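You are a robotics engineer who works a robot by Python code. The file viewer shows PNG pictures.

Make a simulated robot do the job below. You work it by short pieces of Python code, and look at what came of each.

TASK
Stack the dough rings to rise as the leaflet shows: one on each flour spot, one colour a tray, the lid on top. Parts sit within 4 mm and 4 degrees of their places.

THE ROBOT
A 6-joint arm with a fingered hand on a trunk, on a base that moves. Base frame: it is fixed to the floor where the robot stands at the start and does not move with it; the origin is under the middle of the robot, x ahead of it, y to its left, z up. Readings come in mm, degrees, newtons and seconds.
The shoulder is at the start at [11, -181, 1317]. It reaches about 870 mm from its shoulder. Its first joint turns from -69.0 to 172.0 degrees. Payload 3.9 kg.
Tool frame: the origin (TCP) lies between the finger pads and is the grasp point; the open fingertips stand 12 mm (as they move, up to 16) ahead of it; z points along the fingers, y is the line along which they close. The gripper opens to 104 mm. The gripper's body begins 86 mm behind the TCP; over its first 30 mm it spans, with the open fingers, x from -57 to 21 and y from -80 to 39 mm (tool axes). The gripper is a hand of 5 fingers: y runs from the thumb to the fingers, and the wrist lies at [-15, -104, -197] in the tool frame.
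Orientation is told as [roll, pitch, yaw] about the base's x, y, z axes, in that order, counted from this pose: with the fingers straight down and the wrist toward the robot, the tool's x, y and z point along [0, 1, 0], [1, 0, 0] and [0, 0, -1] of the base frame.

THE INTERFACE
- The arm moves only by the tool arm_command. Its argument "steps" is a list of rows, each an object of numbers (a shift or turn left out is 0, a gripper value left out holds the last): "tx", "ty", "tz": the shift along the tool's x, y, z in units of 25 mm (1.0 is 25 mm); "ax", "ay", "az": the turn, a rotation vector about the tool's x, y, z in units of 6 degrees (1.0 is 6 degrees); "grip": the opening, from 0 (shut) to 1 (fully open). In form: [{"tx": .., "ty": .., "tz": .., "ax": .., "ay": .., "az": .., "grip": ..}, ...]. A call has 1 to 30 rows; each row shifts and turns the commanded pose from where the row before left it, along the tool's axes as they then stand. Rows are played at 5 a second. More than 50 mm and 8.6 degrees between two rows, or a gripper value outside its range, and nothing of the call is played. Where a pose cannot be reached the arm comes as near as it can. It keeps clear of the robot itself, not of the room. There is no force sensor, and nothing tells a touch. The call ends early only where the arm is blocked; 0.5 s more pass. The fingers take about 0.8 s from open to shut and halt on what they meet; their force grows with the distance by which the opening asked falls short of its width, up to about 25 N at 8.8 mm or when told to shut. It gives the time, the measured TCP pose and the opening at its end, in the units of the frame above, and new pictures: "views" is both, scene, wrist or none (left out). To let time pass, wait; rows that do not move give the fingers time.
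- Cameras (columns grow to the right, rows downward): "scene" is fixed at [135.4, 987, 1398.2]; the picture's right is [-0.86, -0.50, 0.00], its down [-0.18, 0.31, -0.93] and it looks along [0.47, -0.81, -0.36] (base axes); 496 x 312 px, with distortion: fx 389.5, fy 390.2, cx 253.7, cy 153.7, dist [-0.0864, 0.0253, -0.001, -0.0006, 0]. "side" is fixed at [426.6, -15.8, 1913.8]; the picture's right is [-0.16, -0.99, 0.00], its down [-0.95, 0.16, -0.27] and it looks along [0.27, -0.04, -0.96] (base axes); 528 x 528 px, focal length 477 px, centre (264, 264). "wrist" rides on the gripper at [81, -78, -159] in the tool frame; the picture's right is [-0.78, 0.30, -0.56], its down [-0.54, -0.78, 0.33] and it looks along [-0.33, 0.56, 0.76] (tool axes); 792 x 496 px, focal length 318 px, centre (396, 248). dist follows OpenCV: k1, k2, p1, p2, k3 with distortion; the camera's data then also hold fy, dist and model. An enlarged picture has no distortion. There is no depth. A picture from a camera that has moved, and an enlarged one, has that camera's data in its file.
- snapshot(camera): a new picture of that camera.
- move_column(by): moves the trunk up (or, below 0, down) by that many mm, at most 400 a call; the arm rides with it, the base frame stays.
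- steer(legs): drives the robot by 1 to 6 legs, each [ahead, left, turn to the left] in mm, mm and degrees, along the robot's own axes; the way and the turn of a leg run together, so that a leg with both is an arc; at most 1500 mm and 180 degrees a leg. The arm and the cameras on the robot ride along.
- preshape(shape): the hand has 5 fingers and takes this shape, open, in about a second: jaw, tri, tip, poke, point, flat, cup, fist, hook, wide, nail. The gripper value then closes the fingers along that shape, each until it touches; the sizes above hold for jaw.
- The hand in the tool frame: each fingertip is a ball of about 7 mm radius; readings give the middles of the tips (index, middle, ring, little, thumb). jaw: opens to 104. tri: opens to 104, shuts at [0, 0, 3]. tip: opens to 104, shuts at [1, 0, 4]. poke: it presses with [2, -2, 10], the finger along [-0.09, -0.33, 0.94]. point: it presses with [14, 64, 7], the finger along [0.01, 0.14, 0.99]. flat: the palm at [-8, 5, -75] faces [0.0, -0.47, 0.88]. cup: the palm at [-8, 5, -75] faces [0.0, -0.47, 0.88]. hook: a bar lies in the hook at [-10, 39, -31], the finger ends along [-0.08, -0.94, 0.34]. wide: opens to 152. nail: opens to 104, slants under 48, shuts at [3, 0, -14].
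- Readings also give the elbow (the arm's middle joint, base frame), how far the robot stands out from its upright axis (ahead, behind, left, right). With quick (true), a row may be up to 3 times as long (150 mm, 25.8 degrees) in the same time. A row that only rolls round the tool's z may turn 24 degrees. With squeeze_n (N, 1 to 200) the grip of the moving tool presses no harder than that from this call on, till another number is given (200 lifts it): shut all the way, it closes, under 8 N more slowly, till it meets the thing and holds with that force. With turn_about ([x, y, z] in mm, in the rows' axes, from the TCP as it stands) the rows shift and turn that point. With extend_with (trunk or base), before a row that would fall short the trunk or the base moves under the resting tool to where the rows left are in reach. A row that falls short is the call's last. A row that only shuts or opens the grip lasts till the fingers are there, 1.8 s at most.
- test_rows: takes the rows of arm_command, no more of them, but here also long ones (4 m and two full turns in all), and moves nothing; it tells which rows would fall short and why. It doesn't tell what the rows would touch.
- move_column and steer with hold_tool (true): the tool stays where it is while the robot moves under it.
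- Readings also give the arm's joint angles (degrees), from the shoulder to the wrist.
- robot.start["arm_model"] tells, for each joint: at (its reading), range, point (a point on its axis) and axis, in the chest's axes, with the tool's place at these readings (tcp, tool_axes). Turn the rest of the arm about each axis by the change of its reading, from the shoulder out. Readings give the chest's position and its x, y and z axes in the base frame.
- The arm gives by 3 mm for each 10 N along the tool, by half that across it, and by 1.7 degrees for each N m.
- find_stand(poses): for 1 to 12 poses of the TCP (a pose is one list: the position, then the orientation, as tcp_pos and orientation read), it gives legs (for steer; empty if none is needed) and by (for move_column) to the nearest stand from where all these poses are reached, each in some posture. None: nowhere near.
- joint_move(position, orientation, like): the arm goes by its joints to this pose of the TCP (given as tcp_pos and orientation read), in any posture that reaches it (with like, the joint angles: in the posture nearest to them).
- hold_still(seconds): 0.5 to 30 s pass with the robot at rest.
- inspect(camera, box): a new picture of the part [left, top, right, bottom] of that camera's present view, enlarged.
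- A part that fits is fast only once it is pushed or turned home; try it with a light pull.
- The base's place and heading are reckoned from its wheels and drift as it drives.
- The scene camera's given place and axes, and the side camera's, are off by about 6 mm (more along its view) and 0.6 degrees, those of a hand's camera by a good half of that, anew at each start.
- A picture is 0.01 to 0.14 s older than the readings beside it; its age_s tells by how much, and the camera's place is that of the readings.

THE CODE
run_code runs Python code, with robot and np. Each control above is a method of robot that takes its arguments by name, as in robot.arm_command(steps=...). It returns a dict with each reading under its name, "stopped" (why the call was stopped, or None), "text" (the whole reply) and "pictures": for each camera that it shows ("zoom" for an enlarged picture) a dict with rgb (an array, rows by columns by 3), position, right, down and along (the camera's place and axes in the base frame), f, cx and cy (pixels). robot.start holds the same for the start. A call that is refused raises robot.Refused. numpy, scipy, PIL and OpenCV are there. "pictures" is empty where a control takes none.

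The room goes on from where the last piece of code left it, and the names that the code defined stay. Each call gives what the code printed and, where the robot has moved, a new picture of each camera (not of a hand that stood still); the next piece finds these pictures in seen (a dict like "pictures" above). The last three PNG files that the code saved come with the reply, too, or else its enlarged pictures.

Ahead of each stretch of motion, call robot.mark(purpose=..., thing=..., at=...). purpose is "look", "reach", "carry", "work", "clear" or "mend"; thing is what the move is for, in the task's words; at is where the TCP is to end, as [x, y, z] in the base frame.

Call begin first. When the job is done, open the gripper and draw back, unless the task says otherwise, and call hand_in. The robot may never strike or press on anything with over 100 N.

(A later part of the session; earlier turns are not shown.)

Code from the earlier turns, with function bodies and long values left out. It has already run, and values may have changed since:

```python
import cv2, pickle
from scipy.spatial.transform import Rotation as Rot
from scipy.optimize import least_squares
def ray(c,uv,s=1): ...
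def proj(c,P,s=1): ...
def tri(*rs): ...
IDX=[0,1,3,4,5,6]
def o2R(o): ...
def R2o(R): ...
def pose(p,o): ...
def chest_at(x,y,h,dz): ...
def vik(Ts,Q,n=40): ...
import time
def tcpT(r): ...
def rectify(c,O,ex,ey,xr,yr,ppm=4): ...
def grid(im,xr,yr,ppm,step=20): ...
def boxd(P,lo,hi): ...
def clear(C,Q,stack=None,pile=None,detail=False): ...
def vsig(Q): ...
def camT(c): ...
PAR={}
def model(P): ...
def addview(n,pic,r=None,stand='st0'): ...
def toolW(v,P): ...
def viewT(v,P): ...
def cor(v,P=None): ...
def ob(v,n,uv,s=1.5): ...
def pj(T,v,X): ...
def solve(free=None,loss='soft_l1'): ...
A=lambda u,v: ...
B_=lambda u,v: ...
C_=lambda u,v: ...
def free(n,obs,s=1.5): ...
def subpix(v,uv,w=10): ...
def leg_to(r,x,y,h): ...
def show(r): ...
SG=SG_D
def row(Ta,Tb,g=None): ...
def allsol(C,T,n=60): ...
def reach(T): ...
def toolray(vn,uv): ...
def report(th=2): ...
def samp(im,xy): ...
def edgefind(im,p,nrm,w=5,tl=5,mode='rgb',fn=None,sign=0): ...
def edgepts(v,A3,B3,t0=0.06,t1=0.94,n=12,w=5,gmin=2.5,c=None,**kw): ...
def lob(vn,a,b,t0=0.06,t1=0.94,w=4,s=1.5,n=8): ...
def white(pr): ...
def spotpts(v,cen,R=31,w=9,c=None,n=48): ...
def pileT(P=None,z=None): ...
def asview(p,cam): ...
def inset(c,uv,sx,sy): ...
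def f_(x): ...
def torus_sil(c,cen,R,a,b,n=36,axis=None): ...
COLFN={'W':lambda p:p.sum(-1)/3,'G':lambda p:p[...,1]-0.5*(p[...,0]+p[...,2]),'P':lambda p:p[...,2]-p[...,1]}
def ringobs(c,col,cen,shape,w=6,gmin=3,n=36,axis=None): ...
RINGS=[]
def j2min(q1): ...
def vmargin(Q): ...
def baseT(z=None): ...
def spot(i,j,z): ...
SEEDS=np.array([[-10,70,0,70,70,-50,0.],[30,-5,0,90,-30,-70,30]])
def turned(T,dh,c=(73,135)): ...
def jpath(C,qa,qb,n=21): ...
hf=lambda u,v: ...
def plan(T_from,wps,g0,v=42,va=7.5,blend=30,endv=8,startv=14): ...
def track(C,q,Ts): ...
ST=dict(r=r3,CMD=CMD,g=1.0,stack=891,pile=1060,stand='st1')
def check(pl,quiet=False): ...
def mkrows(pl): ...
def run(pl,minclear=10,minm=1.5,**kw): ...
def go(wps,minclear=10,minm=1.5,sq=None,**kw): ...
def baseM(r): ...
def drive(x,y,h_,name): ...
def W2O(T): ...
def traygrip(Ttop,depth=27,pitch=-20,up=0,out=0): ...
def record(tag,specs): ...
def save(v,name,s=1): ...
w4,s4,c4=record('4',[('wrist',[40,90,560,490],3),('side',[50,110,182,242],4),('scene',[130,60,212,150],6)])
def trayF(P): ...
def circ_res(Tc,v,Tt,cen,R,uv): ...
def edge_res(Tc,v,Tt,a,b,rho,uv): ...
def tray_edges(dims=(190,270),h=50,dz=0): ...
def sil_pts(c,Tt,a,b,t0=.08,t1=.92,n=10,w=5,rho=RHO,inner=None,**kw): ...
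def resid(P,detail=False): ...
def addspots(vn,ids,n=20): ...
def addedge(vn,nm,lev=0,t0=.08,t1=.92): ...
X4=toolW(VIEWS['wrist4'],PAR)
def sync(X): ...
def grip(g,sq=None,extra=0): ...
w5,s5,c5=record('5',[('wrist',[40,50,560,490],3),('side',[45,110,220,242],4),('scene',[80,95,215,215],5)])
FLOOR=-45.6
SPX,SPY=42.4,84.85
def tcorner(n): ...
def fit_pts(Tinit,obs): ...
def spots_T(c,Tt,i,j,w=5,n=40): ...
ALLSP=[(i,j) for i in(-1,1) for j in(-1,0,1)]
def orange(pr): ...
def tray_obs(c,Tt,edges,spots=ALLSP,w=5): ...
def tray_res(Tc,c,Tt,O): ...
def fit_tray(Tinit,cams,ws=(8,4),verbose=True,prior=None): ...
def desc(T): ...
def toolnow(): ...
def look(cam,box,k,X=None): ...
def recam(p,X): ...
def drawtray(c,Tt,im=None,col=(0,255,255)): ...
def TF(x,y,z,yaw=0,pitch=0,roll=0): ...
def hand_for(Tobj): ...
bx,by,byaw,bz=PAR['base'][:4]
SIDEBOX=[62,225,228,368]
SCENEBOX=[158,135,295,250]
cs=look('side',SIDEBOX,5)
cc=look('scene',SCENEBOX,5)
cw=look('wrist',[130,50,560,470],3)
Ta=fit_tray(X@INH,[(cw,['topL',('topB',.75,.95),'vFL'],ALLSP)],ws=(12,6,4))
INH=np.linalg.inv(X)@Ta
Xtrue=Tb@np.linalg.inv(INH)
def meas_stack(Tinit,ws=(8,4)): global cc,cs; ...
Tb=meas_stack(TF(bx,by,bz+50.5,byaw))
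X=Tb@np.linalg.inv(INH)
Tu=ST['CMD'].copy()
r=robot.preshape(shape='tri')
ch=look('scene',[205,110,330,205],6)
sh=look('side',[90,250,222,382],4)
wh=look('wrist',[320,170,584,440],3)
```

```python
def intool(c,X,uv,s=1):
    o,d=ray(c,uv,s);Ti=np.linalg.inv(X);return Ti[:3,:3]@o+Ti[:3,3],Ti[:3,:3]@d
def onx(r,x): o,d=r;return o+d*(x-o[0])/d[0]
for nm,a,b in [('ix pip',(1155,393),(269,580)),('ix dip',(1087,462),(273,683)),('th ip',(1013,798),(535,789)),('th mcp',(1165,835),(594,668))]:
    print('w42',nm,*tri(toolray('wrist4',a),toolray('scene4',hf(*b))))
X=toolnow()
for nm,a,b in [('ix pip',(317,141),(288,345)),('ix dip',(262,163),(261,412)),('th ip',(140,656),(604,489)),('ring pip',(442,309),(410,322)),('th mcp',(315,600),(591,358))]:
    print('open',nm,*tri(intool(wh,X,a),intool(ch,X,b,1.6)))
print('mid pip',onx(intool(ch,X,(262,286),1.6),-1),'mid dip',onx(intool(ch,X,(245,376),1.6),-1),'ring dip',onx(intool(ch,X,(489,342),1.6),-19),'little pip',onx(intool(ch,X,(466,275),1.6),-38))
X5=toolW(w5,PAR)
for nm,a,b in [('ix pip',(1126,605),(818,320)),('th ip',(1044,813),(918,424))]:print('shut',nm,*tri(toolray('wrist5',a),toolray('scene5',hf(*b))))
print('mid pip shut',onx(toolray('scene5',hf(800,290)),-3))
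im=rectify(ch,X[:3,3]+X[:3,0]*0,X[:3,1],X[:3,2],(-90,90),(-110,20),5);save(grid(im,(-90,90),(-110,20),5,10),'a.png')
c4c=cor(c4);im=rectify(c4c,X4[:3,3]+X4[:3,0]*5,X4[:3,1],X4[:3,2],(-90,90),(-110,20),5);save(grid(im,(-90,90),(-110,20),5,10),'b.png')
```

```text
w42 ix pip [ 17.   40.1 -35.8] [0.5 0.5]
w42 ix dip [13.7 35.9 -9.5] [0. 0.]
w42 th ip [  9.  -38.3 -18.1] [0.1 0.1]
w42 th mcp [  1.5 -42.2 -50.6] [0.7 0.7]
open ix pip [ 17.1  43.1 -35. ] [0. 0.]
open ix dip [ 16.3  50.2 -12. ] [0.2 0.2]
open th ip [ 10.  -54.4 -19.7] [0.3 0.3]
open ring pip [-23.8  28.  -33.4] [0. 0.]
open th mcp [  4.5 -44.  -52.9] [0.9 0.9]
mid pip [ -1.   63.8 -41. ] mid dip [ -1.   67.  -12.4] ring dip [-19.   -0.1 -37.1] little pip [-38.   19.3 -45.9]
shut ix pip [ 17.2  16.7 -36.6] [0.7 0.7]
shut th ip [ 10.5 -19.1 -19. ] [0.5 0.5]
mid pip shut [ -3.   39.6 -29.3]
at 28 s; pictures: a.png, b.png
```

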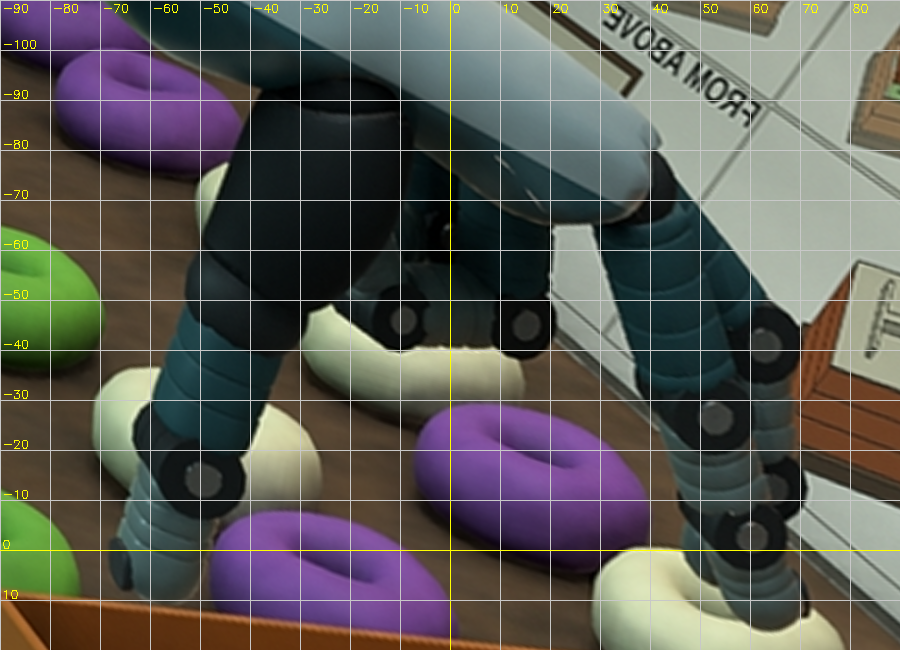

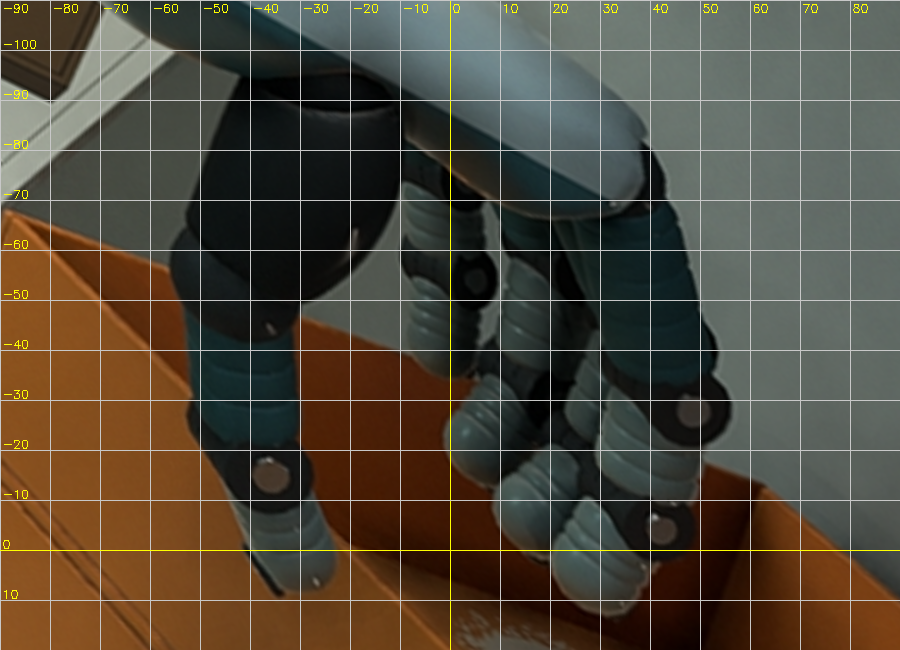

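```python
def fingers(w):
    t=w/2+7;I=lambda a,b,c:np.interp(w,[0,42,100],[a,b,c])
    ch_=[[((12,31,-78),10),((9,I(17,40.5,44),-35.5),8.8),((8.5,I(10,36,51),-10.5),7.8),((9,t,4),7)],
     [((-7,35,-80),10),((-8.5,I(40,54,64),I(-30,-35,-41)),8.8),((-9,I(20,41,67),-11),7.8),((-9,t,4),7)],
     [((3,-30,-88),15),((2,I(-33,-42.5,-44),-51),11.5),((1,I(-19,-38.3,-54),-18.5),9),((0,-t-.5,2.5),7.2)],
     [((-26,30,-78),9.5),((-31,28,-33.5),8.5),((-27,0,-37),7.8),((-25,-7,-53),7)],
     [((-45,22,-82),9),((-45,19,-45),8),((-41,-2,-45),7.5),((-37,-9,-57),7)]]
    P=[];R=[];N=[]
    for k,c in enumerate(ch_):
        for (a,ra),(b,rb) in zip(c[:-1],c[1:]):
            for u in np.linspace(0,1,7):P.append(np.array(a)*(1-u)+np.array(b)*u);R.append(ra*(1-u)+rb*u);N.append(k)
    return np.array(P),np.array(R),np.array(N)
RC=np.array([0,-0.7,3.5])   # ring centre in the tool frame when gripped at its equator
def handR(yaw,lean=0,pitch=0): return o2R([0,0,yaw])@Rot.from_euler('x',pitch,degrees=True).as_matrix()@Rot.from_euler('y',lean,degrees=True).as_matrix()
def hand_at(cen,yaw,lean=0,pitch=0,up=0):
    T=np.eye(4);T[:3,:3]=handR(yaw,lean,pitch);T[:3,3]=np.array(cen,float)+[0,0,up]-T[:3,:3]@RC;return T
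def ringd(P,c):
    d=P-c;return np.hypot(np.hypot(d[...,0],d[...,1])-16.5,d[...,2])-12.3
def wallclear(T,w,others=()):
    """T in the tray frame (top centre)"""
    P,R,N=fingers(w);P=P@T[:3,:3].T+T[:3,3]
    D=[boxd(P,lo,hi)-R for lo,hi in (([91.7,-135,-50],[95,135,0]),([-95,-135,-50],[-91.7,135,0]),([-95,131.7,-50],[95,135,0]),([-95,-135,-50],[95,-131.7,0]))]
    D+=[ringd(P,np.array([SPX*i,SPY*j,FLOOR+12.7]))-R for i,j in others]
    D=np.array(D);k=np.unravel_index(D.argmin(),D.shape);return D.min(),N[k[1]]
yaws=np.arange(-90,91,10);print('      ',' '.join('%3d'%y for y in yaws))
for i,j in ALLSP:
    print('spot',i,j)
    for lean,pitch in ((0,0),(-12,0),(12,0),(0,-8),(0,8)):
        print('%3d %2d'%(lean,pitch),' '.join('%3d'%round(wallclear(hand_at([SPX*i,SPY*j,FLOOR+12.7],y,lean,pitch,1),62,[s for s in ALLSP if s!=(i,j)])[0]) for y in yaws))
print(R2o(handR(0,12,0)),R2o(handR(0,0,8)))
```

```text
-90 -80 -70 -60 -50 -40 -30 -20 -10   0  10  20  30  40  50  60  70  80  90
spot -1 -1
  0  0  -9  -8  -9  -9  -9  -4  -1   0  -2  -3  -3  -1   2   6   5   1  -3  -5  -6
-12  0  -9  -9  -9 -10  -5   1   6   2  -1  -3  -4  -4  -2   1   5   3  -1  -4  -6
 12  0  -9  -9  -8  -9  -9  -9  -9  -7  -4  -3  -2  -1   0   3   1  -3  -5  -6  -6
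  0 -8  -9  -9  -9  -8  -5   0  -1  -5  -8  -9  -8  -6  -3   2   1  -4  -8 -10 -10
  0  8  -9  -9  -8  -9 -10  -9  -5  -2   2  -1  -3  -1   4   9   8   4   1  -1  -2
spot -1 0
  0  0   4   3   4   8  13   8   3   0  -2  -3  -3  -1   2   6  11  12   9   9   4
-12  0   5   4   6  11  16  11   6   2  -1  -3  -4  -4  -2   1   5  10   8   8   5
 12  0  -2  -2   0   1   5   3   0  -3  -4  -3  -2   1   5  10  15  13  10   9   4
  0 -8   7   8   9  11  10   4  -1  -5  -8  -9  -8  -6  -3   2   7  13  11   8   7
  0  8  -1  -3  -1   4  12  11   7   3   2  -1  -3  -1   4   9  14  10   7   4  -1
spot -1 1
  0  0  -6  -5  -4  -1   3   8   3   0  -2  -3  -3  -1   2   4   0  -5 -10  -9  -9
-12  0  -6  -7  -6  -4  -1   3   6   2  -1  -3  -4  -4  -2  -1  -4  -7 -10  -9  -9
 12  0  -6  -4  -1   1   5   3   0  -3  -4  -3  -2   1   5   8   4  -3  -9  -9  -9
  0 -8 -10 -10  -9  -5  -1   4  -1  -5  -8  -9  -8  -6  -3   2   3   0  -5  -8  -9
  0  8  -2  -3  -1   3   7  11   7   3   2  -1  -3  -1   4   1  -5 -10  -9  -9  -9
spot 1 -1
  0  0  -9  -8  -9  -9  -9  -4  -3  -8 -10  -9  -9  -9  -9  -7  -2   1  -3  -5  -6
-12  0  -9  -9  -9 -10  -5  -2  -6  -9  -9  -9  -9  -9  -8  -3   4   3  -1  -4  -6
 12  0  -9  -9  -8  -9  -9  -9  -9  -7 -10  -9  -8  -9  -9 -10  -7  -6  -5  -6  -6
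  0 -8  -9  -9  -9  -8  -5   0   2  -2  -6  -8  -9  -8  -6  -2   1  -4  -8 -10 -10
  0  8  -9  -9  -8  -9 -10  -9  -9 -10  -9  -8  -9  -8  -9 -10  -7  -3   0  -1  -2
spot 1 0
  0  0   4   3   4   8   7   3  -3  -8 -10  -9  -9  -9  -9  -7  -2   1   3   6   4
-12  0   5   4   6   5   1  -2  -6  -9  -9  -9  -9  -9  -8  -3   4  10   8   8   5
 12  0   4   1   2   5  10   6   0  -6 -10  -9  -8  -9  -9 -10  -7  -6  -5  -2  -2
  0 -8   7   8   9  12  10   6   2  -2  -6  -8  -9  -8  -6  -2   3   5   7   8   7
  0  8  -1  -3  -1   4   3  -2  -9 -10  -9  -8  -9  -8  -9 -10  -7  -3   0   4  -1
spot 1 1
  0  0  -6  -5  -4  -1   3   3  -3  -8 -10  -9  -9  -9  -9  -7  -2  -5 -10  -9  -9
-12  0  -6  -7  -6  -4  -1  -2  -6  -9  -9  -9  -9  -9  -8  -3  -4  -7 -10  -9  -9
 12  0  -6  -4  -1   2   7   6   0  -6 -10  -9  -8  -9  -9 -10  -7  -6  -9  -9  -9
  0 -8 -10 -10  -9  -5  -1   5   2  -2  -6  -8  -9  -8  -6  -2   3   0  -5  -8  -9
  0  8  -2  -3  -1   3   3  -2  -9 -10  -9  -8  -9  -8  -9 -10  -7 -10  -9  -9  -9
[12.  0.  0.] [0. 8. 0.]
at 28 s; pictures: none, as the robot has not moved
```

```python
from scipy.optimize import minimize
for i,j in ALLSP:
    for y0 in (-45,50):
        def cl(x,w=62): return wallclear(hand_at([SPX*i,SPY*j,FLOOR+12.7],*x,1),w,[s for s in ALLSP if s!=(i,j)])
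        best=None
        for l0 in (-8,8):
            s=minimize(lambda x:-min(cl(x)[0],9)+0.004*x[1]**2+0.03*x[2]**2+0.002*(x[0]-np.sign(y0)*35)**2,[y0,l0,-1],method='Nelder-Mead',options=dict(initial_simplex=np.array([y0,l0,-1])+np.vstack([np.zeros(3),np.diag([6,6,3])]),xatol=.2,fatol=.02))
            if best is None or s.fun<best.fun:best=s
        print((i,j),best.x.round(),'clear w62',round(cl(best.x)[0],1),cl(best.x)[1],'w55',round(cl(best.x,55)[0],1),'w68',round(cl(best.x,68)[0],1))
```

```text
(-1, -1) [-32. -21.   1.] clear w62 9.0 2 w55 10.3 w68 7.6
(-1, -1) [42.  3.  2.] clear w62 9.0 2 w55 9.9 w68 7.9
(-1, 0) [-41.  -2.   0.] clear w62 9.0 2 w55 10.0 w68 7.9
(-1, 0) [43.  3.  1.] clear w62 9.0 2 w55 10.0 w68 8.2
(-1, 1) [-41.  -0.   2.] clear w62 9.0 2 w55 9.8 w68 7.8
(-1, 1) [38. 13.  1.] clear w62 9.0 2 w55 10.1 w68 7.2
(1, -1) [-34.  -2.  -6.] clear w62 3.3 0 w55 3.7 w68 1.9
(1, -1) [ 54. -22.   1.] clear w62 9.0 1 w55 10.5 w68 7.1
(1, 0) [-50.   5.  -1.] clear w62 9.0 0 w55 9.6 w68 8.0
(1, 0) [ 57. -11.  -1.] clear w62 9.0 1 w55 9.9 w68 7.6
(1, 1) [-47.  12.  -0.] clear w62 9.0 0 w55 10.2 w68 7.2
(1, 1) [51. -1. -6.] clear w62 2.3 0 w55 3.2 w68 1.1
at 28 s; pictures: none, as the robot has not moved
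```

```python
OPTS=[((-1,-1),42,0),((-1,-1),-32,-18),((-1,0),-41,0),((-1,0),43,0),((-1,1),-41,0),((-1,1),38,12),((1,-1),54,-18),((1,0),-50,0),((1,0),57,-12),((1,1),-47,12)]
LEANS=[0,-18,12,-12]
RP=np.array([x[:3] for c,x in RINGS]);RP[:,2]=883.8;RCOL=[c for c,x in RINGS]
PY=np.arange(-75,61,15)
def posescore(C,Ts,stack,pile,seeds=SEEDS,n=22):
    Ts=np.array(Ts);k=len(seeds);N=len(Ts);Q,e=vik(np.tile(np.linalg.inv(C)@Ts,(k,1,1)),np.repeat(seeds,N,0),n)
    m=vmargin(Q);c=clear(C,Q,stack,pile);sg=vsig(Q)*SG
    s=np.where((e<1)&(Q[:,5]<0),np.minimum(np.minimum(m,c/1.5),(sg-10)/1.5),-20).reshape(k,N);return s.max(0),Q.reshape(k,N,7)[s.argmax(0),np.arange(N)]
def tables(st,lev,col):
    C=chest_at(*st);top=940+50*lev;pile=1010-50*lev;zs=top+FLOOR+12.7
    Ts=[hand_at(spot(i,j,z),y,l) for (i,j),y,l in OPTS for z in (zs,top+22)]
    ss=posescore(C,Ts,top-50,pile)[0].reshape(-1,2).min(1)
    ids=[k for k in range(18) if RCOL[k]==col]
    Ts=[hand_at(RP[k]+[0,0,dz],y,l) for k in ids for l in LEANS[:3] for y in PY for dz in (0,45)]
    ps=posescore(C,Ts,top,pile,n=18)[0].reshape(6,3,len(PY),2).min(-1)
    return ss,ps,ids
t=time.time();ss,ps,ids=tables((54.4,172,51,35),0,'W');print(time.time()-t)
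print([(o,round(s)) for o,s in zip(OPTS,ss)]);print(PY)
for k,p in zip(ids,ps):print(k,RP[k]);print(p.round().astype(int))
```

```text
0.4725921154022217
[(((-1, -1), 42, 0), -20), (((-1, -1), -32, -18), 1), (((-1, 0), -41, 0), 6), (((-1, 0), 43, 0), -3), (((-1, 1), -41, 0), 9), (((-1, 1), 38, 12), 33), (((1, -1), 54, -18), -20), (((1, 0), -50, 0), 11), (((1, 0), 57, -12), 32), (((1, 1), -47, 12), 21)]
[-75 -60 -45 -30 -15   0  15  30  45  60]
0 [833.9 -66.1 883.8]
[[-20  13  23  23  19  14  12   6 -20 -20]
 [-20 -20 -20  12  25  25  19  12   9  12]
 [ 21  25  23  17  11  10  -1 -20 -20 -20]]
2 [ 837.4 -220.4  883.8]
[[-20 -20 -20 -20 -20 -20 -20 -20 -20 -20]
 [-20 -20 -20 -20 -20   1  -2 -20 -20 -20]
 [-20  -1   3 -20 -20 -20 -20 -20 -20 -20]]
3 [ 846.2 -304.5  883.8]
[[-20 -20 -20 -20 -20 -20 -20 -20 -20 -20]
 [-20 -20 -20 -20 -20 -20 -20 -20 -20 -20]
 [-20 -20 -20 -20 -20 -20 -20 -20 -20 -20]]
7 [ 739.4 -143.3  883.8]
[[-20 -20 -20 -20 -20 -20 -20 -20 -20   2]
 [ 11 -20   7 -20 -20 -20 -20 -20 -20 -20]
 [-20 -20 -20 -20 -20 -20 -20 -20 -20 -20]]
10 [ 736.3 -382.3  883.8]
[[-20 -20 -20 -20 -20 -20 -20 -20 -20 -20]
 [-20 -20 -20 -20 -20 -20 -20 -20 -20 -20]
 [-20 -20 -20 -20 -20 -20 -20 -20 -20 -20]]
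17 [ 645.9 -464.4  883.8]
[[-20 -20 -20 -20 -20 -20 -20 -20 -20 -20]
 [-20 -20 -20 -20 -20 -20 -20 -20 -20 -20]
 [-20 -20 -20 -20 -20 -20 -20 -20 -20 -20]]
at 28 s; pictures: none, as the robot has not moved
```

```python
OPTS=[((-1,-1),42,0),((-1,-1),-32,-18),((-1,0),-41,0),((-1,0),43,0),((-1,1),-41,0),((-1,1),38,12),((1,-1),54,-18),((1,0),-50,0),((1,1),-47,12)]
LEANS=[0,-18,12];PY=np.arange(-60,31,15)
TS_S=np.array([hand_at(spot(i,j,z),y,l) for lev in range(3) for (i,j),y,l in OPTS for z in (940+50*lev+FLOOR+12.7,940+50*lev+22)])
TS_P=np.array([hand_at(RP[k]+[0,0,dz],y,l) for k in range(18) for l in LEANS for y in PY for dz in (0,45)])
TAB={}
def tab(st):
    if st not in TAB:
        C=chest_at(*st)
        TAB[st]=(posescore(C,TS_S,890,910,n=16)[0].reshape(3,len(OPTS),2).min(-1),posescore(C,TS_P,940,910,seeds=np.array([[0,40,0,80,10,-60,50.]]),n=16)[0].reshape(18,3,len(PY),2).min(-1))
    return TAB[st]
t=time.time()
for x in (50,90,130,170,210):
  for y in (-60,-20,20,60,100,140,180,220):
    for h_ in (12,18,24,30,36,42,48):
        tab((x,y,h_,35))
print(time.time()-t,len(TAB))
```

```text
84.1619200706482 280
at 28 s; pictures: none, as the robot has not moved
```

```python
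import itertools
PERMS=np.array(list(itertools.permutations(range(6))))
def pairM(st,lev,col):
    ss,ps=TAB[st];ids=[k for k in range(18) if RCOL[k]==col];M=np.full((6,6),-30.)
    for o,((i,j),y,l) in enumerate(OPTS):
        s=ALLSP.index((i,j));M[:,s]=np.maximum(M[:,s],np.minimum(ps[ids,LEANS.index(l)].max(-1),ss[lev,o]))
    return M
def bott(M): 
    v=M[...,np.arange(6),PERMS].min(-1);return v.max(-1),v.argmax(-1)
KS=list(TAB)
for lev,col in enumerate('WGP'):
    MM=np.array([pairM(s,lev,col) for s in KS]);b=bott(MM)[0];print(col,'single',[(KS[i],round(b[i])) for i in np.argsort(-b)[:4]])
    res=[]
    for a in range(len(KS)):
        v,p=bott(np.maximum(MM[a],MM[a:]));
        for j in np.where(v>5)[0]:
            A,B=KS[a],KS[a+j];res.append((round(v[j],1),round(np.hypot(A[0]-B[0],A[1]-B[1])+abs(A[2]-B[2])*5),A,B))
    res.sort(key=lambda r:-r[0]);print(res[:5]);print(sorted([r for r in res if r[0]>=7],key=lambda r:r[1])[:6])
```

```text
W single [((90, 60, 30, 35), -4), ((170, 220, 24, 35), -13), ((210, 60, 30, 35), -20), ((210, 60, 36, 35), -20)]
[(np.float64(12.3), 149, (50, -20, 36, 35), (90, 60, 48, 35)), (np.float64(12.3), 117, (50, 20, 36, 35), (90, 60, 48, 35)), (np.float64(12.3), 130, (50, 60, 30, 35), (90, 60, 48, 35)), (np.float64(12.3), 100, (50, 60, 36, 35), (90, 60, 48, 35)), (np.float64(12.3), 177, (50, 100, 24, 35), (90, 60, 48, 35))]
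[(np.float64(8.8), 57, (50, 100, 36, 35), (90, 60, 36, 35)), (np.float64(8.6), 60, (90, 100, 30, 35), (90, 100, 42, 35)), (np.float64(7.6), 60, (90, 60, 30, 35), (90, 60, 42, 35)), (np.float64(9.0), 70, (50, 100, 36, 35), (90, 100, 42, 35)), (np.float64(7.6), 70, (50, 60, 36, 35), (90, 60, 42, 35)), (np.float64(7.1), 70, (50, 20, 36, 35), (90, 20, 42, 35))]
G single [((50, 60, 36, 35), 7), ((50, 60, 42, 35), 5), ((90, 100, 36, 35), 4), ((90, 60, 36, 35), 3)]
[(np.float64(12.2), 190, (50, 20, 42, 35), (50, 180, 36, 35)), (np.float64(12.1), 230, (50, 20, 42, 35), (50, 220, 36, 35)), (np.float64(11.8), 80, (50, -20, 42, 35), (50, 60, 42, 35)), (np.float64(11.8), 230, (50, -20, 42, 35), (50, 180, 36, 35)), (np.float64(11.6), 300, (50, -60, 48, 35), (50, 180, 36, 35))]
[(np.float64(9.7), 30, (50, 20, 42, 35), (50, 20, 48, 35)), (np.float64(8.3), 30, (50, 60, 36, 35), (50, 60, 42, 35)), (np.float64(9.7), 40, (50, 20, 42, 35), (50, 60, 42, 35)), (np.float64(8.7), 40, (50, 100, 36, 35), (90, 100, 36, 35)), (np.float64(7.8), 40, (50, 20, 36, 35), (50, 60, 36, 35)), (np.float64(7.8), 40, (50, 60, 36, 35), (90, 60, 36, 35))]
P single [((50, -60, 12, 35), -20), ((50, -60, 18, 35), -20), ((50, -60, 24, 35), -20), ((50, -60, 30, 35), -20)]
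[(np.float64(9.0), 373, (50, 220, 30, 35), (90, -60, 48, 35)), (np.float64(7.4), 333, (50, 180, 30, 35), (90, -60, 48, 35)), (np.float64(6.0), 173, (50, 20, 36, 35), (130, -60, 48, 35)), (np.float64(6.0), 269, (50, 100, 30, 35), (130, -60, 48, 35)), (np.float64(6.0), 305, (50, 140, 30, 35), (130, -60, 48, 35))]
[(np.float64(7.4), 333, (50, 180, 30, 35), (90, -60, 48, 35)), (np.float64(9.0), 373, (50, 220, 30, 35), (90, -60, 48, 35))]
at 28 s; pictures: none, as the robot has not moved
```

```python
def assign(sts,lev,col):
    for s in sts:tab(s)
    Ms=np.array([pairM(s,lev,col) for s in sts]);M=Ms.max(0);v=M[np.arange(6),PERMS];p=PERMS[np.lexsort((v.clip(-30,15).sum(1),v.min(1).round(0)))[-1]]
    ids=[k for k in range(18) if RCOL[k]==col]
    for a,k in enumerate(ids):
        s=sts[Ms[:,a,p[a]].argmax()];ss,ps=TAB[s];best=max(((min(ps[k,LEANS.index(l)].max(),ss[lev,o]),o) for o,(ij,y,l) in enumerate(OPTS) if ij==ALLSP[p[a]]));o=best[1];l=OPTS[o][2];py=PY[ps[k,LEANS.index(l)].argmax()]
        q=posescore(chest_at(*s),[hand_at(RP[k],py,l)],940,910)[1][0]
        print(k,RP[k].round(),s,OPTS[o],'spot',round(ss[lev,o]),'pick',ps[k,LEANS.index(l)].round().astype(int),q[IDX].round())
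for sts in ([(50,100,36,35),(90,60,36,35)],[(50,60,36,35),(90,60,48,35)],[(50,100,36,35),(90,100,42,35)],[(90,100,30,35),(90,100,42,35)]):
    print(sts);assign(sts,0,'W')
```

```text
[(50, 100, 36, 35), (90, 60, 36, 35)]
0 [834. -66. 884.] (50, 100, 36, 35) ((1, 1), -47, 12) spot 9 pick [ 10  25  25  25  17 -20 -20] [ 33.  30.  43.   2. -48.  59.]
2 [ 837. -220.  884.] (90, 60, 36, 35) ((-1, -1), 42, 0) spot 16 pick [13 27 29 29 28 20  4] [ 23.  39.  50.   7. -55.  53.]
3 [ 846. -305.  884.] (90, 60, 36, 35) ((1, 0), -50, 0) spot 9 pick [-20  -1  12  11  -5 -20 -20] [ 30.  44.  32.  14. -44.  41.]
7 [ 739. -143.  884.] (50, 100, 36, 35) ((-1, 1), 38, 12) spot 12 pick [25 25 25 25 25 24 22] [ -1.  45.  79.  14. -54.  75.]
10 [ 736. -382.  884.] (50, 100, 36, 35) ((-1, 0), 43, 0) spot 16 pick [ 14  18  15  12   2 -20 -20] [  5.  55.  46.  26. -47.  62.]
17 [ 646. -464.  884.] (50, 100, 36, 35) ((1, -1), 54, -18) spot 27 pick [ 12  -1 -20 -20 -20 -20 -20] [  2.  57.  41.  20. -63.  67.]
[(50, 60, 36, 35), (90, 60, 48, 35)]
0 [834. -66. 884.] (90, 60, 48, 35) ((1, 1), -47, 12) spot 12 pick [25 25 25 25 25 22 21] [ 15.  36.  63.  -4. -76. 104.]
2 [ 837. -220.  884.] (90, 60, 48, 35) ((1, 0), -50, 0) spot 14 pick [ 24  23  18   9   2 -20  11] [ 13.  48.  49.  10. -71.  89.]
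3 [ 846. -305.  884.] (90, 60, 48, 35) ((-1, 1), 38, 12) spot 14 pick [ 15   8   4   4 -20 -20 -20] [ -6.  58.  51.  25. -51. 100.]
7 [ 739. -143.  884.] (90, 60, 48, 35) ((-1, 0), 43, 0) spot 18 pick [ 21   7 -20 -20 -20 -20 -20] [ -9.  48.  86.  13. -90. 109.]
10 [ 736. -382.  884.] (50, 60, 36, 35) ((-1, -1), 42, 0) spot 21 pick [ 23  22  17  12  11   5 -20] [ 11.  50.  48.  14. -61.  79.]
17 [ 646. -464.  884.] (50, 60, 36, 35) ((1, -1), 54, -18) spot 23 pick [ 13 -20 -20 -20 -20 -20 -20] [ -4.  57.  53.  21. -70.  74.]
[(50, 100, 36, 35), (90, 100, 42, 35)]
0 [834. -66. 884.] (50, 100, 36, 35) ((1, 1), -47, 12) spot 9 pick [ 10  25  25  25  17 -20 -20] [ 33.  30.  43.   2. -48.  59.]
2 [ 837. -220.  884.] (90, 100, 42, 35) ((1, 0), -50, 0) spot 15 pick [ 17  26  27  23  19  14 -20] [  8.  51.  54.  20. -51.  59.]
3 [ 846. -305.  884.] (90, 100, 42, 35) ((-1, 1), 38, 12) spot 12 pick [ 13  14   7 -20 -20 -20 -20] [  9.  55.  39.  30. -39.  66.]
7 [ 739. -143.  884.] (90, 100, 42, 35) ((-1, 0), 43, 0) spot 16 pick [ 22  23  10 -20 -20 -20 -20] [-10.  48.  87.  11. -77.  93.]
10 [ 736. -382.  884.] (50, 100, 36, 35) ((-1, -1), 42, 0) spot 26 pick [ 14  18  15  12   2 -20 -20] [  5.  55.  46.  26. -47.  62.]
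17 [ 646. -464.  884.] (50, 100, 36, 35) ((1, -1), 54, -18) spot 27 pick [ 12  -1 -20 -20 -20 -20 -20] [  2.  57.  41.  20. -63.  67.]
[(90, 100, 30, 35), (90, 100, 42, 35)]
0 [834. -66. 884.] (90, 100, 42, 35) ((1, 1), -47, 12) spot 9 pick [25 25 25 25 25 25 15] [  7.  44.  69.  22. -48.  56.]
2 [ 837. -220.  884.] (90, 100, 42, 35) ((1, 0), -50, 0) spot 15 pick [ 17  26  27  23  19  14 -20] [  8.  51.  54.  20. -51.  59.]
3 [ 846. -305.  884.] (90, 100, 42, 35) ((-1, 1), 38, 12) spot 12 pick [ 13  14   7 -20 -20 -20 -20] [  9.  55.  39.  30. -39.  66.]
7 [ 739. -143.  884.] (90, 100, 42, 35) ((-1, 0), 43, 0) spot 16 pick [ 22  23  10 -20 -20 -20 -20] [-10.  48.  87.  11. -77.  93.]
10 [ 736. -382.  884.] (90, 100, 30, 35) ((-1, -1), 42, 0) spot 15 pick [ 27  24  19  15  13   7 -20] [ 10.  49.  53.  14. -61.  76.]
17 [ 646. -464.  884.] (90, 100, 30, 35) ((1, -1), 54, -18) spot 17 pick [ 16 -10 -20 -20 -20 -20 -20] [ -3.  56.  55.  19. -69.  70.]
at 28 s; pictures: none, as the robot has not moved
```

```python
PY=np.arange(-90,16,15);TAB={}
def tabc(st,lev,col):
    C=chest_at(*st);ids=[k for k in range(18) if RCOL[k]==col];ss=np.full((3,len(OPTS)),-30.);ps=np.full((18,3,len(PY)),-30.)
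    ss[lev]=posescore(C,TS_S.reshape(3,-1,4,4)[lev],890+50*lev,1010-50*lev,n=16)[0].reshape(len(OPTS),2).min(-1)
    ps[ids]=posescore(C,TS_P.reshape(18,-1,4,4)[ids].reshape(-1,4,4),940+50*lev,1010-50*lev,seeds=np.array([[0,40,0,80,10,-60,70.]]),n=16)[0].reshape(6,3,len(PY),2).min(-1)
    TAB[st]=(ss,ps)
TS_P=np.array([hand_at(RP[k]+[0,0,dz],y,l) for k in range(18) for l in LEANS for y in PY for dz in (0,45)])
t=time.time()
for x in (50,70,90,110):
  for y in (20,50,80,110,140):
    for h_ in (30,33,36,39,42,45):
      for dz in (35,-15):
        tabc((x,y,h_,dz),0,'W')
KS=list(TAB);b=bott(np.array([pairM(s,0,'W') for s in KS]))[0];print(time.time()-t,[(KS[i],round(b[i],1)) for i in np.argsort(-b)[:10]])
assign([KS[b.argmax()]],0,'W')
```

```text
32.77273344993591 [((50, 50, 39, -15), np.float64(5.9)), ((90, 80, 39, 35), np.float64(5.7)), ((70, 80, 36, -15), np.float64(5.6)), ((70, 50, 39, 35), np.float64(5.3)), ((70, 50, 36, -15), np.float64(5.1)), ((90, 50, 39, 35), np.float64(5.1)), ((90, 110, 36, -15), np.float64(4.0)), ((50, 50, 36, -15), np.float64(3.8)), ((110, 110, 39, 35), np.float64(3.6)), ((90, 80, 36, 35), np.float64(3.4))]
0 [834. -66. 884.] (50, 50, 39, -15) ((1, 1), -47, 12) spot 10 pick [-20  11  25  25  25  25  25  24] [ 34.  28.  52.  -9. -67.  78.]
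2 [ 837. -220.  884.] (50, 50, 39, -15) ((1, 0), -50, 0) spot 16 pick [-20 -20 -20  18  25  26  22  14] [ 26.  46.  49.  21. -53.  33.]
3 [ 846. -305.  884.] (50, 50, 39, -15) ((-1, 1), 38, 12) spot 12 pick [-20 -20   6  13   9 -20 -20 -20] [ 31.  49.  34.  17. -47.  60.]
7 [ 739. -143.  884.] (50, 50, 39, -15) ((-1, 0), 43, 0) spot 15 pick [ 6 10 16 23 29 29 21 14] [  6.  42.  85.   8. -77.  69.]
10 [ 736. -382.  884.] (50, 50, 39, -15) ((1, -1), 54, -18) spot 27 pick [-20 -20  13  17   5 -20 -20 -20] [  9.  55.  55.  14. -73.  60.]
17 [ 646. -464.  884.] (50, 50, 39, -15) ((-1, -1), -32, -18) spot 8 pick [  6 -20 -20 -20 -20 -20 -20 -20] [ 14.  58.  37.  20. -88.  84.]
at 28 s; pictures: none, as the robot has not moved
```

```python
WORLD=dict(tray=TF(678.2,195.7,940.2,1.19),lev=0,left=set(range(18)),placed=[])
def handclear(Ts,ws,held=False,skip=None):
    """min clearance of fingers (and a held ring) along poses Ts (room frame)"""
    Ti=np.linalg.inv(WORLD['tray']);out=[]
    left=[k for k in WORLD['left'] if k!=skip]
    for T,w in zip(Ts,ws):
        P,R,N=fingers(w)
        if held:
            a=np.linspace(0,2*np.pi,12,endpoint=False);P=np.vstack([P,RC+16.5*np.c_[np.cos(a),np.sin(a),0*a]@held]);R=np.r_[R,np.full(12,12.3)]
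        P=P@T[:3,:3].T+T[:3,3];L=P@Ti[:3,:3].T+Ti[:3,3]
        D=[(boxd(L,lo,hi)-R).min() for lo,hi in (([91.7,-135,-200],[95,135,0]),([-95,-135,-200],[-91.7,135,0]),([-95,131.7,-200],[95,135,0]),([-95,-135,-200],[95,-131.7,0]))]
        D+=[(ringd(L,np.array([SPX*i,SPY*j,FLOOR+12.7]))-R).min() for i,j in WORLD['placed']]
        if left:D.append((ringd(P[None],RP[left][:,None])-R).min())
        D.append((((P-[922,-68,864])@np.array([-0.87,-0.02,0.49])-R)[P[:,1]<-40].min() if (P[:,1]<-40).any() else 99))
        D.append((boxd(P,[893,40,0],[1100,335,ST['pile']])-R).min())
        out.append(min(D))
    return np.array(out)
class Held:
    def __init__(s,R):s.R=R
    def __bool__(s):return True
    def __rmatmul__(s,X):return X@s.R
    __array_priority__=1000
    __array_ufunc__=None
def g2w(g): return np.interp(g,[0,1],[0,101])
def w2g(w): return w/101
def dense(T0_,pl,k=3):
    Ts=[T0_]+[p[0] for p in pl];out=[]
    for a,b in zip(Ts[:-1],Ts[1:]):
        rv=Rot.from_matrix(a[:3,:3].T@b[:3,:3]).as_rotvec()
        for u in np.arange(1,k+1)/k:
            T=np.eye(4);T[:3,:3]=a[:3,:3]@Rot.from_rotvec(rv*u).as_matrix();T[:3,3]=a[:3,3]*(1-u)+b[:3,3]*u;out.append(T)
    return out
def up(T,dz):
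    T=T.copy();T[2,3]+=dz;return T
def mixT(Ta,Tb,f,fy,z,dx=0):
    T=np.eye(4);T[:3,:3]=Ta[:3,:3]@Rot.from_rotvec(Rot.from_matrix(Ta[:3,:3].T@Tb[:3,:3]).as_rotvec()*fy).as_matrix()
    T[:3,3]=Ta[:3,3]*(1-f)+Tb[:3,3]*f+[dx,0,0];T[2,3]=z;return T
def route_wps(Tr,Ts_,dx,fy,dzr=38):
    """from ring side to spot side: lifted ring pose, via point beside the tray, pose over the spot"""
    zc=WORLD['tray'][2,3]+27;f=np.clip((5-Tr[1,3])/(Ts_[1,3]-Tr[1,3]),0.25,0.9)
    A=Tr.copy();A[2,3]=max(A[2,3],883.8+dzr);B=Ts_.copy();B[2,3]=zc
    return A,mixT(Tr,Ts_,f,fy,zc+2,dx),B
def evalpl(C,q0,T0_,pl,ws,held,skip):
    Q,E=track(C,q0,[p[0] for p in pl])
    if E.max()>0.5:return -30,None,None
    m=vmargin(Q).min();sg=(vsig(Q)*SG).min();c=clear(C,Q,ST['stack'],ST['pile']).min();dq=np.abs(np.diff(np.vstack([q0,Q]),axis=0)).max()
    D=dense(T0_,pl,2);hc=handclear(D,np.repeat(ws,2),held,skip).min()
    return min(m,(sg-10)/1.5,c/1.5,hc*2.2),dict(m=round(m),sg=round(sg),c=round(c),hc=round(hc,1),dq=round(dq),n=len(pl)),Q
def best_route(C,q0,T_from,T_to,to_spot,g0,g1,skip=None,good=11,verbose=True):
    Tr,Ts_=(T_from,T_to) if to_spot else (T_to,T_from);res=[]
    held=Held(T_from[:3,:3]) if to_spot else False
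    f0=np.clip((5-Tr[1,3])/(Ts_[1,3]-Tr[1,3]),0.25,0.9)
    for dx in (0,30,60,-30,95):
        for fy in (f0,f0*0.6,f0*0.25,0.):
            A,M,B=route_wps(Tr,Ts_,dx,fy)
            if to_spot: wps=[(A,g1,24),(M,g1),(B,g1),(T_to,g1,20)];bl=[22,60,16]
            else: wps=[(B,g0,24),(M,g1),(A if A[2,3]>T_to[2,3]+8 else up(T_to,14),g1),(T_to,g1,20)];bl=[16,60,22]
            pl=plan(T_from,wps,g0,v=46,va=8.2,blend=bl)
            if len(pl)>30:continue
            s,info,Q=evalpl(C,q0,T_from,pl,[55 if to_spot else g2w(p[1]) for p in pl],held,skip)
            res.append((min(s,good)-0.25*len(pl)-0.01*abs(dx),s,dx,round(fy,2),info,pl,Q))
        if max(r[1] for r in res)>=good:break
    b=max(res,key=lambda r:r[0])
    if verbose:print('  route',round(b[1],1),b[2:5])
    return b[5],b[6],b[1]
def spotW(ij,dz=0): return (WORLD['tray']@[SPX*ij[0],SPY*ij[1],FLOOR+12.7+dz,1])[:3]
def dry(st,jobs,T=None,q=None):
    C=chest_at(*st);sv=(set(WORLD['left']),list(WORLD['placed']))
    for k,py,ij,y,l in jobs:
        Tp=hand_at(RP[k],py,l);Tsp=hand_at(spotW(ij),y,l);s,qp=posescore(C,[Tp],ST['stack'],ST['pile']);print(k,ij,'pick score',s.round(),'finger clear',handclear([Tp,up(Tp,10)],[72,72],False,k).round(1))
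        if T is not None:best_route(C,q,T,up(Tp,22),False,w2g(63),w2g(72),k)
        WORLD['left'].discard(k);pl,Q,s=best_route(C,qp[0],Tp,up(Tsp,12),True,0,0,k);T=Tsp;q=Q[-1] if Q is not None else qp[0];WORLD['placed'].append(ij)
    return sv
ST['stack']=941;ST['pile']=1010
t=time.time()
sv=dry((85,80,44,35),[(0,-45,(1,1),-47,12),(2,-45,(1,0),-50,0),(3,-55,(-1,1),38,12),(7,-45,(-1,0),43,0)])
dry((85,80,32,35),[(17,-65,(1,-1),54,-18),(10,-45,(-1,-1),42,0)])
WORLD['left'],WORLD['placed']=sv;print(time.time()-t)
```

```text
0 (1, 1) pick score [25.] finger clear [11.5 14.4]
  route 10.4 (0, np.float64(0.25), {'m': 10, 'sg': 78, 'c': 31, 'hc': np.float64(9.6), 'dq': 7, 'n': 14})
2 (1, 0) pick score [27.] finger clear [11.6 14.8]
  route 8.7 (0, np.float64(0.45), {'m': 10, 'sg': 52, 'c': 34, 'hc': np.float64(3.9), 'dq': 6, 'n': 17})
  route 15.1 (0, np.float64(0.54), {'m': 15, 'sg': 52, 'c': 36, 'hc': np.float64(9.0), 'dq': 7, 'n': 15})
3 (-1, 1) pick score [18.] finger clear [ 8.2 12.2]
  route 8.7 (0, np.float64(0.62), {'m': 15, 'sg': 41, 'c': 39, 'hc': np.float64(4.0), 'dq': 8, 'n': 17})
  route 13.6 (0, np.float64(0.32), {'m': 14, 'sg': 34, 'c': 31, 'hc': np.float64(9.6), 'dq': 11, 'n': 21})
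7 (-1, 0) pick score [29.] finger clear [16.7 18.7]
  route 9.2 (0, np.float64(0.35), {'m': 14, 'sg': 48, 'c': 35, 'hc': np.float64(4.2), 'dq': 10, 'n': 15})
  route 17.0 (0, np.float64(0.44), {'m': 17, 'sg': 46, 'c': 36, 'hc': np.float64(9.0), 'dq': 10, 'n': 17})
17 (1, -1) pick score [21.] finger clear [ 6.  10.3]
  route 14.1 (0, np.float64(0.81), {'m': 18, 'sg': 31, 'c': 36, 'hc': np.float64(9.5), 'dq': 10, 'n': 20})
10 (-1, -1) pick score [29.] finger clear [ 7.3 10.4]
  route 9.2 (0, np.float64(0.78), {'m': 18, 'sg': 47, 'c': 41, 'hc': np.float64(4.2), 'dq': 11, 'n': 17})
  route 14.2 (0, np.float64(0.79), {'m': 15, 'sg': 31, 'c': 36, 'hc': np.float64(8.6), 'dq': 11, 'n': 17})
25.94546627998352
at 28 s; pictures: none, as the robot has not moved
```

```python
Tb=meas_stack(WORLD['tray'],ws=(5,4));WORLD['tray']=TF(Tb[0,3],Tb[1,3],940.2,desc(Tb)[1][2])
X=toolnow();cw=look('wrist',[20,85,470,450],3)
Ta=fit_tray(Tb,[(cw,['topL',('topB',.45,.95),'vFL'],ALLSP)],ws=(10,5,4));print('wrist',desc(Ta))
print('rel',desc(np.linalg.inv(Tb)@Ta))
robot.mark(purpose='reach',thing='first white dough ring',at=[float(a) for a in hand_at(RP[0],-45,12)[:3,3]])
drive(85,80,44,'st3');ST['CMD']=tcpT(ST['r'])
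Tp=hand_at(RP[0],-45,12);Tpre=up(Tp,22)
pl=plan(ST['CMD'],[(W2O(mixT(ST['CMD'],Tp,0.85,0.85,950)),0.74),(W2O(Tpre),0.72,22)],ST['g'],v=46,blend=35)
print(handclear(dense(ST['CMD'],pl,2),np.repeat([g2w(p[1]) for p in pl],2),False,0).min())
run(pl);print(ST['r']['fingertips'])
```

```text
side [('topL', 10, -0.3, 0.3), ('topB', 10, -0.3, 0.3), ((-1, -1), 13, -0.2, 0.6), ((-1, 1), 20, -0.4, 0.7), ((1, -1), 21, -0.4, 0.4), ((1, 0), 8, 0.5, 0.6), ((1, 1), 15, -0.5, 0.6)]
   scene [('topB', 10, -0.3, 0.3), ('topR', 7, 1.6, 1.6), ('vBL', 10, -0.7, 0.7), ((-1, -1), 10, 0.1, 0.3), ((-1, 0), 10, -0.3, 0.3), ((1, -1), 25, -0.1, 0.2), ((1, 0), 21, -0.0, 0.2), ((1, 1), 5, -0.0, 0.3)]
   sd [0.13, 0.13, 0.12, 0.09, 0.13, 0.06]
fixed ([678.2, 195.5, 940.3], [0.1, -0.1, 1.3])
   wrist [('topL', 10, -0.1, 0.1), ('topB', 10, -0.0, 0.1), ('vFL', 10, -0.3, 0.3), ((-1, -1), 17, 0.1, 0.2), ((-1, 0), 19, 0.4, 0.5), ((-1, 1), 20, 0.4, 0.5), ((1, -1), 21, 0.1, 0.4), ((1, 0), 20, 0.3, 0.3), ((1, 1), 20, 0.1, 0.3)]
   sd [0.08, 0.09, 0.12, 0.08, 0.09, 0.04]
wrist ([677.2, 195.5, 941.0], [0.05, -0.09, 1.29])
rel ([-1.0, 0.1, 0.7], [-0.06, 0.01, -0.01])
None t 30.2 tcp [650.4, -0.4, 1005.9] [-0.1, -6.1, -6.0] w 103.1 q [-26.4, 61.0, 0.0, 127.9, 8.3, -81.8, 87.9] base [85.1, 79.2, 44.4] chest [65.6, 56.8, 1350.8]
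cmd-meas [ 4.6  0.4 -0.9]
19.081177153318233
rows 9 ikerr 0.0 margin 19.0 sig 19.0 clear (60, 'rings', 6) dq 9.0 qend [ 13.  39.  68.   2. -69.  88.]
None t 33.0 tcp [835.8, -66.5, 908.8] [12.1, 0.2, -44.9] w 78.0 q [12.9, 39.0, 0.0, 69.1, 2.1, -69.2, 88.1] base [85.0, 79.3, 44.4] chest [66.3, 58.6, 1351.1]
cmd-meas [-1.5 -1.1  0.4] [-0.18, -0.1, -0.13]
[[8.4, 43.5, 4.0], [-9.2, 45.2, 3.9], [-25.5, -6.7, -55.3], [-36.5, -8.3, -61.1], [-0.5, -46.0, 2.5]]
at 33 s; pictures: scene, wrist, side, 325_zoom.png, 326_zoom.png, 327_zoom.png
```

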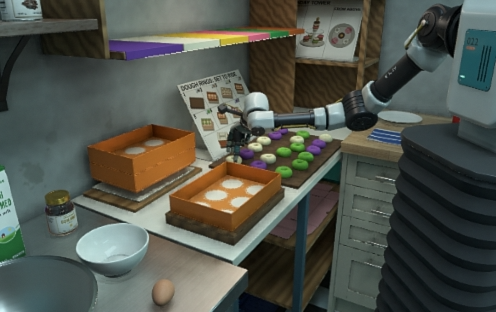

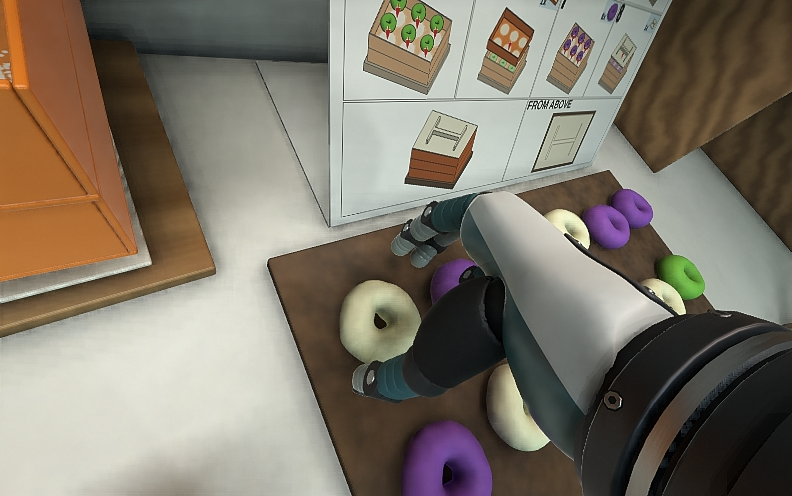

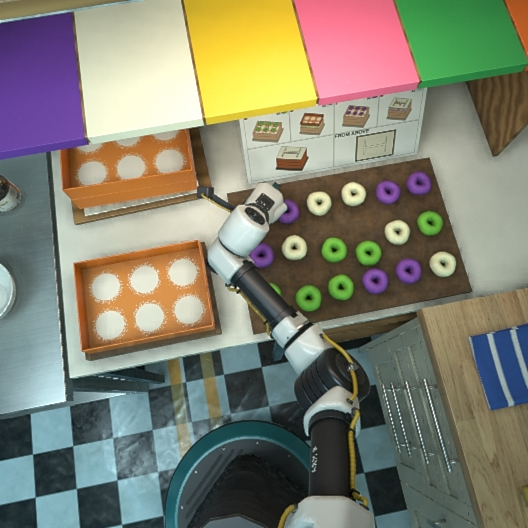

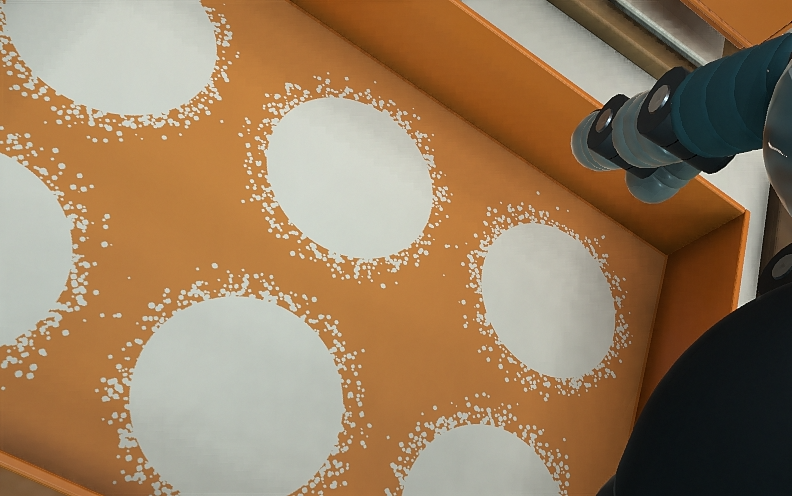

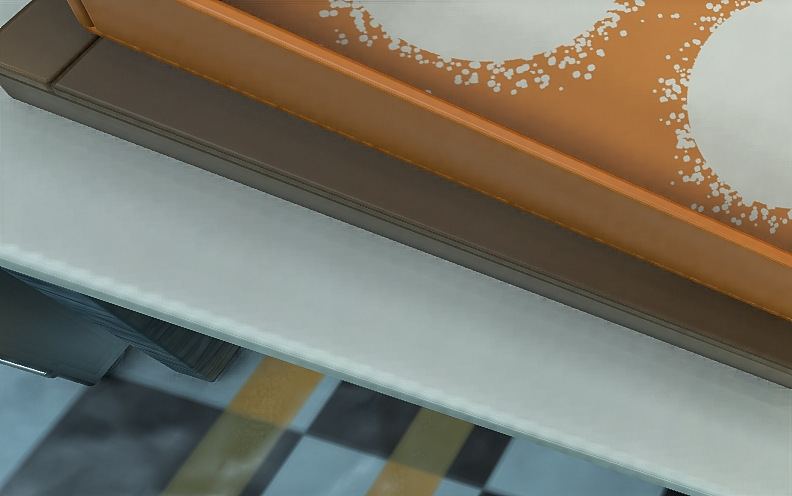

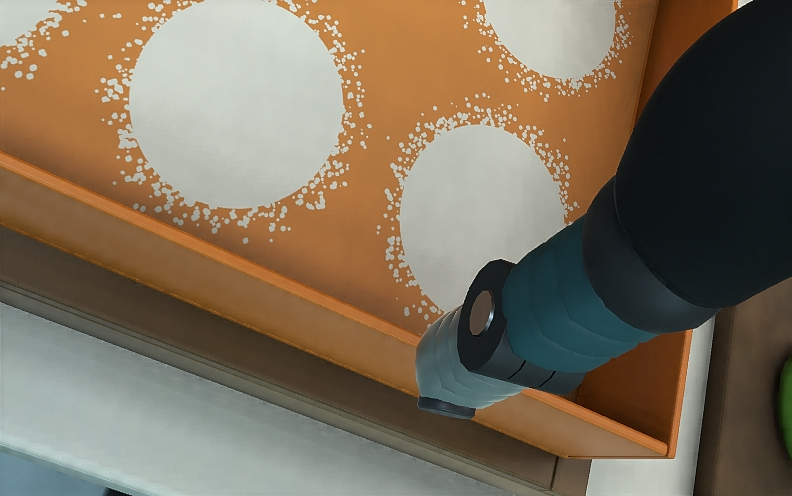

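```python
def g2w(g): return np.interp(g,[0,0.72,1],[0,77,103])
def w2g(w): return float(np.interp(w,[0,77,103],[0,0.72,1]))
RSH=(17.5,10.9,12.6)
def handmask(c,X,w,pad=2.5):
    P,R,N=fingers(w);m=np.zeros(c['rgb'].shape[:2],np.uint8);Pw=P@X[:3,:3].T+X[:3,3];uv=proj(c,Pw);d=(Pw-c['position'])@c['along']
    for p,r_,dd,n in zip(uv,R,d,N):
        if n==2:r_=r_+2
        cv2.circle(m,(int(p[0]),int(p[1])),int((r_+pad)*c['f']/dd),1,-1)
    return m
def ring_pts(c,col,cen,w,mask=None,axis=None,n=60,gmin=2.5,fn=None):
    P,N,_=torus_sil(c,cen,*RSH,n=n,axis=axis);out=[];H,Wd=c['rgb'].shape[:2]
    for k in range(n):
        if not(w+5<P[k,0]<Wd-w-5 and w+5<P[k,1]<H-w-5):continue
        if mask is not None and mask[int(P[k,1]),int(P[k,0])]:continue
        q,g=edgefind(c['rgb'],P[k],N[k],w,2,fn=fn or COLFN[col],sign=-1) if fn!='rgb' else edgefind(c['rgb'],P[k],N[k],w,2)
        if q is not None and g>gmin:out.append((k,q@N[k],q[0],q[1]))
    return np.array(out).reshape(-1,4)
def ring_fit(c,col,cen,mask=None,ws=(22,9,5),zsig=0.3,axis=None,fn=None,draw=None):
    cen=np.array(cen,float);z0=cen[2];s_=np.linalg.norm(c['position']-cen)/c['f']
    for w in ws:
        o=ring_pts(c,col,cen,w,mask,axis,fn=fn);ix=o[:,0].astype(int)
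        f=lambda y:np.r_[(torus_sil(c,y,*RSH,n=60,axis=axis)[2][ix]-o[:,1])*s_/0.5,(y[2]-z0)/zsig]
        s=least_squares(f,cen,loss='cauchy',f_scale=1.5,diff_step=1e-4);cen=s.x
    if draw is not None:
        cv2.polylines(draw,[(torus_sil(c,cen,*RSH,n=60,axis=axis)[0]*16-8).astype(np.int32)],True,(255,0,0),1,cv2.LINE_AA,4)
        for p in o[:,2:]:cv2.circle(draw,(int(p[0]),int(p[1])),2,(0,0,255),-1)
    return cen,len(o),float(np.median(np.abs(s.fun[:-1]))*0.5)
RBOX=[270,235,534,400]
def see_ring(k,name='a.png'):
    X=toolnow();c=look('wrist',RBOX,3);im=c['rgb'].copy();m=handmask(c,X,ST['r']['gripper_width'])
    cen,n,e=ring_fit(c,RCOL[k],RP[k],m,draw=im);print('ring',k,'seen-known',(cen-RP[k]).round(1),n,round(e,2))
    im[cv2.morphologyEx(m,cv2.MORPH_GRADIENT,np.ones((2,2),np.uint8))>0]=(255,255,0)
    if name:save(im,name)
    return cen,n,e
cen,n,e=see_ring(0)
X=toolnow();c=look('wrist',[200,130,690,496],3)
for k in (6,5,4,11):print(k,(ring_fit(c,RCOL[k],RP[k],handmask(c,X,78),ws=(12,6))[0]-RP[k]).round(1))
for nm,uv in [('bdBL',(270,259)),('bdBR',(609,171))]:print(nm,proj(c,model(PAR)[nm])[0]/3+[200,130],uv)
save(c,'b.png')
```

```text
ring 0 seen-known [-1.8  2.2  0.2] 39 0.48
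6 [-1.4  1.7  0.1]
5 [-1.6  0.9  0.1]
4 [-3.1  2.6 -0. ]
11 [-2.5  2.1  0. ]
bdBL [268.  255.7] (270, 259)
bdBR [608.3 168.1] (609, 171)
at 33 s; pictures: a.png, b.png
```

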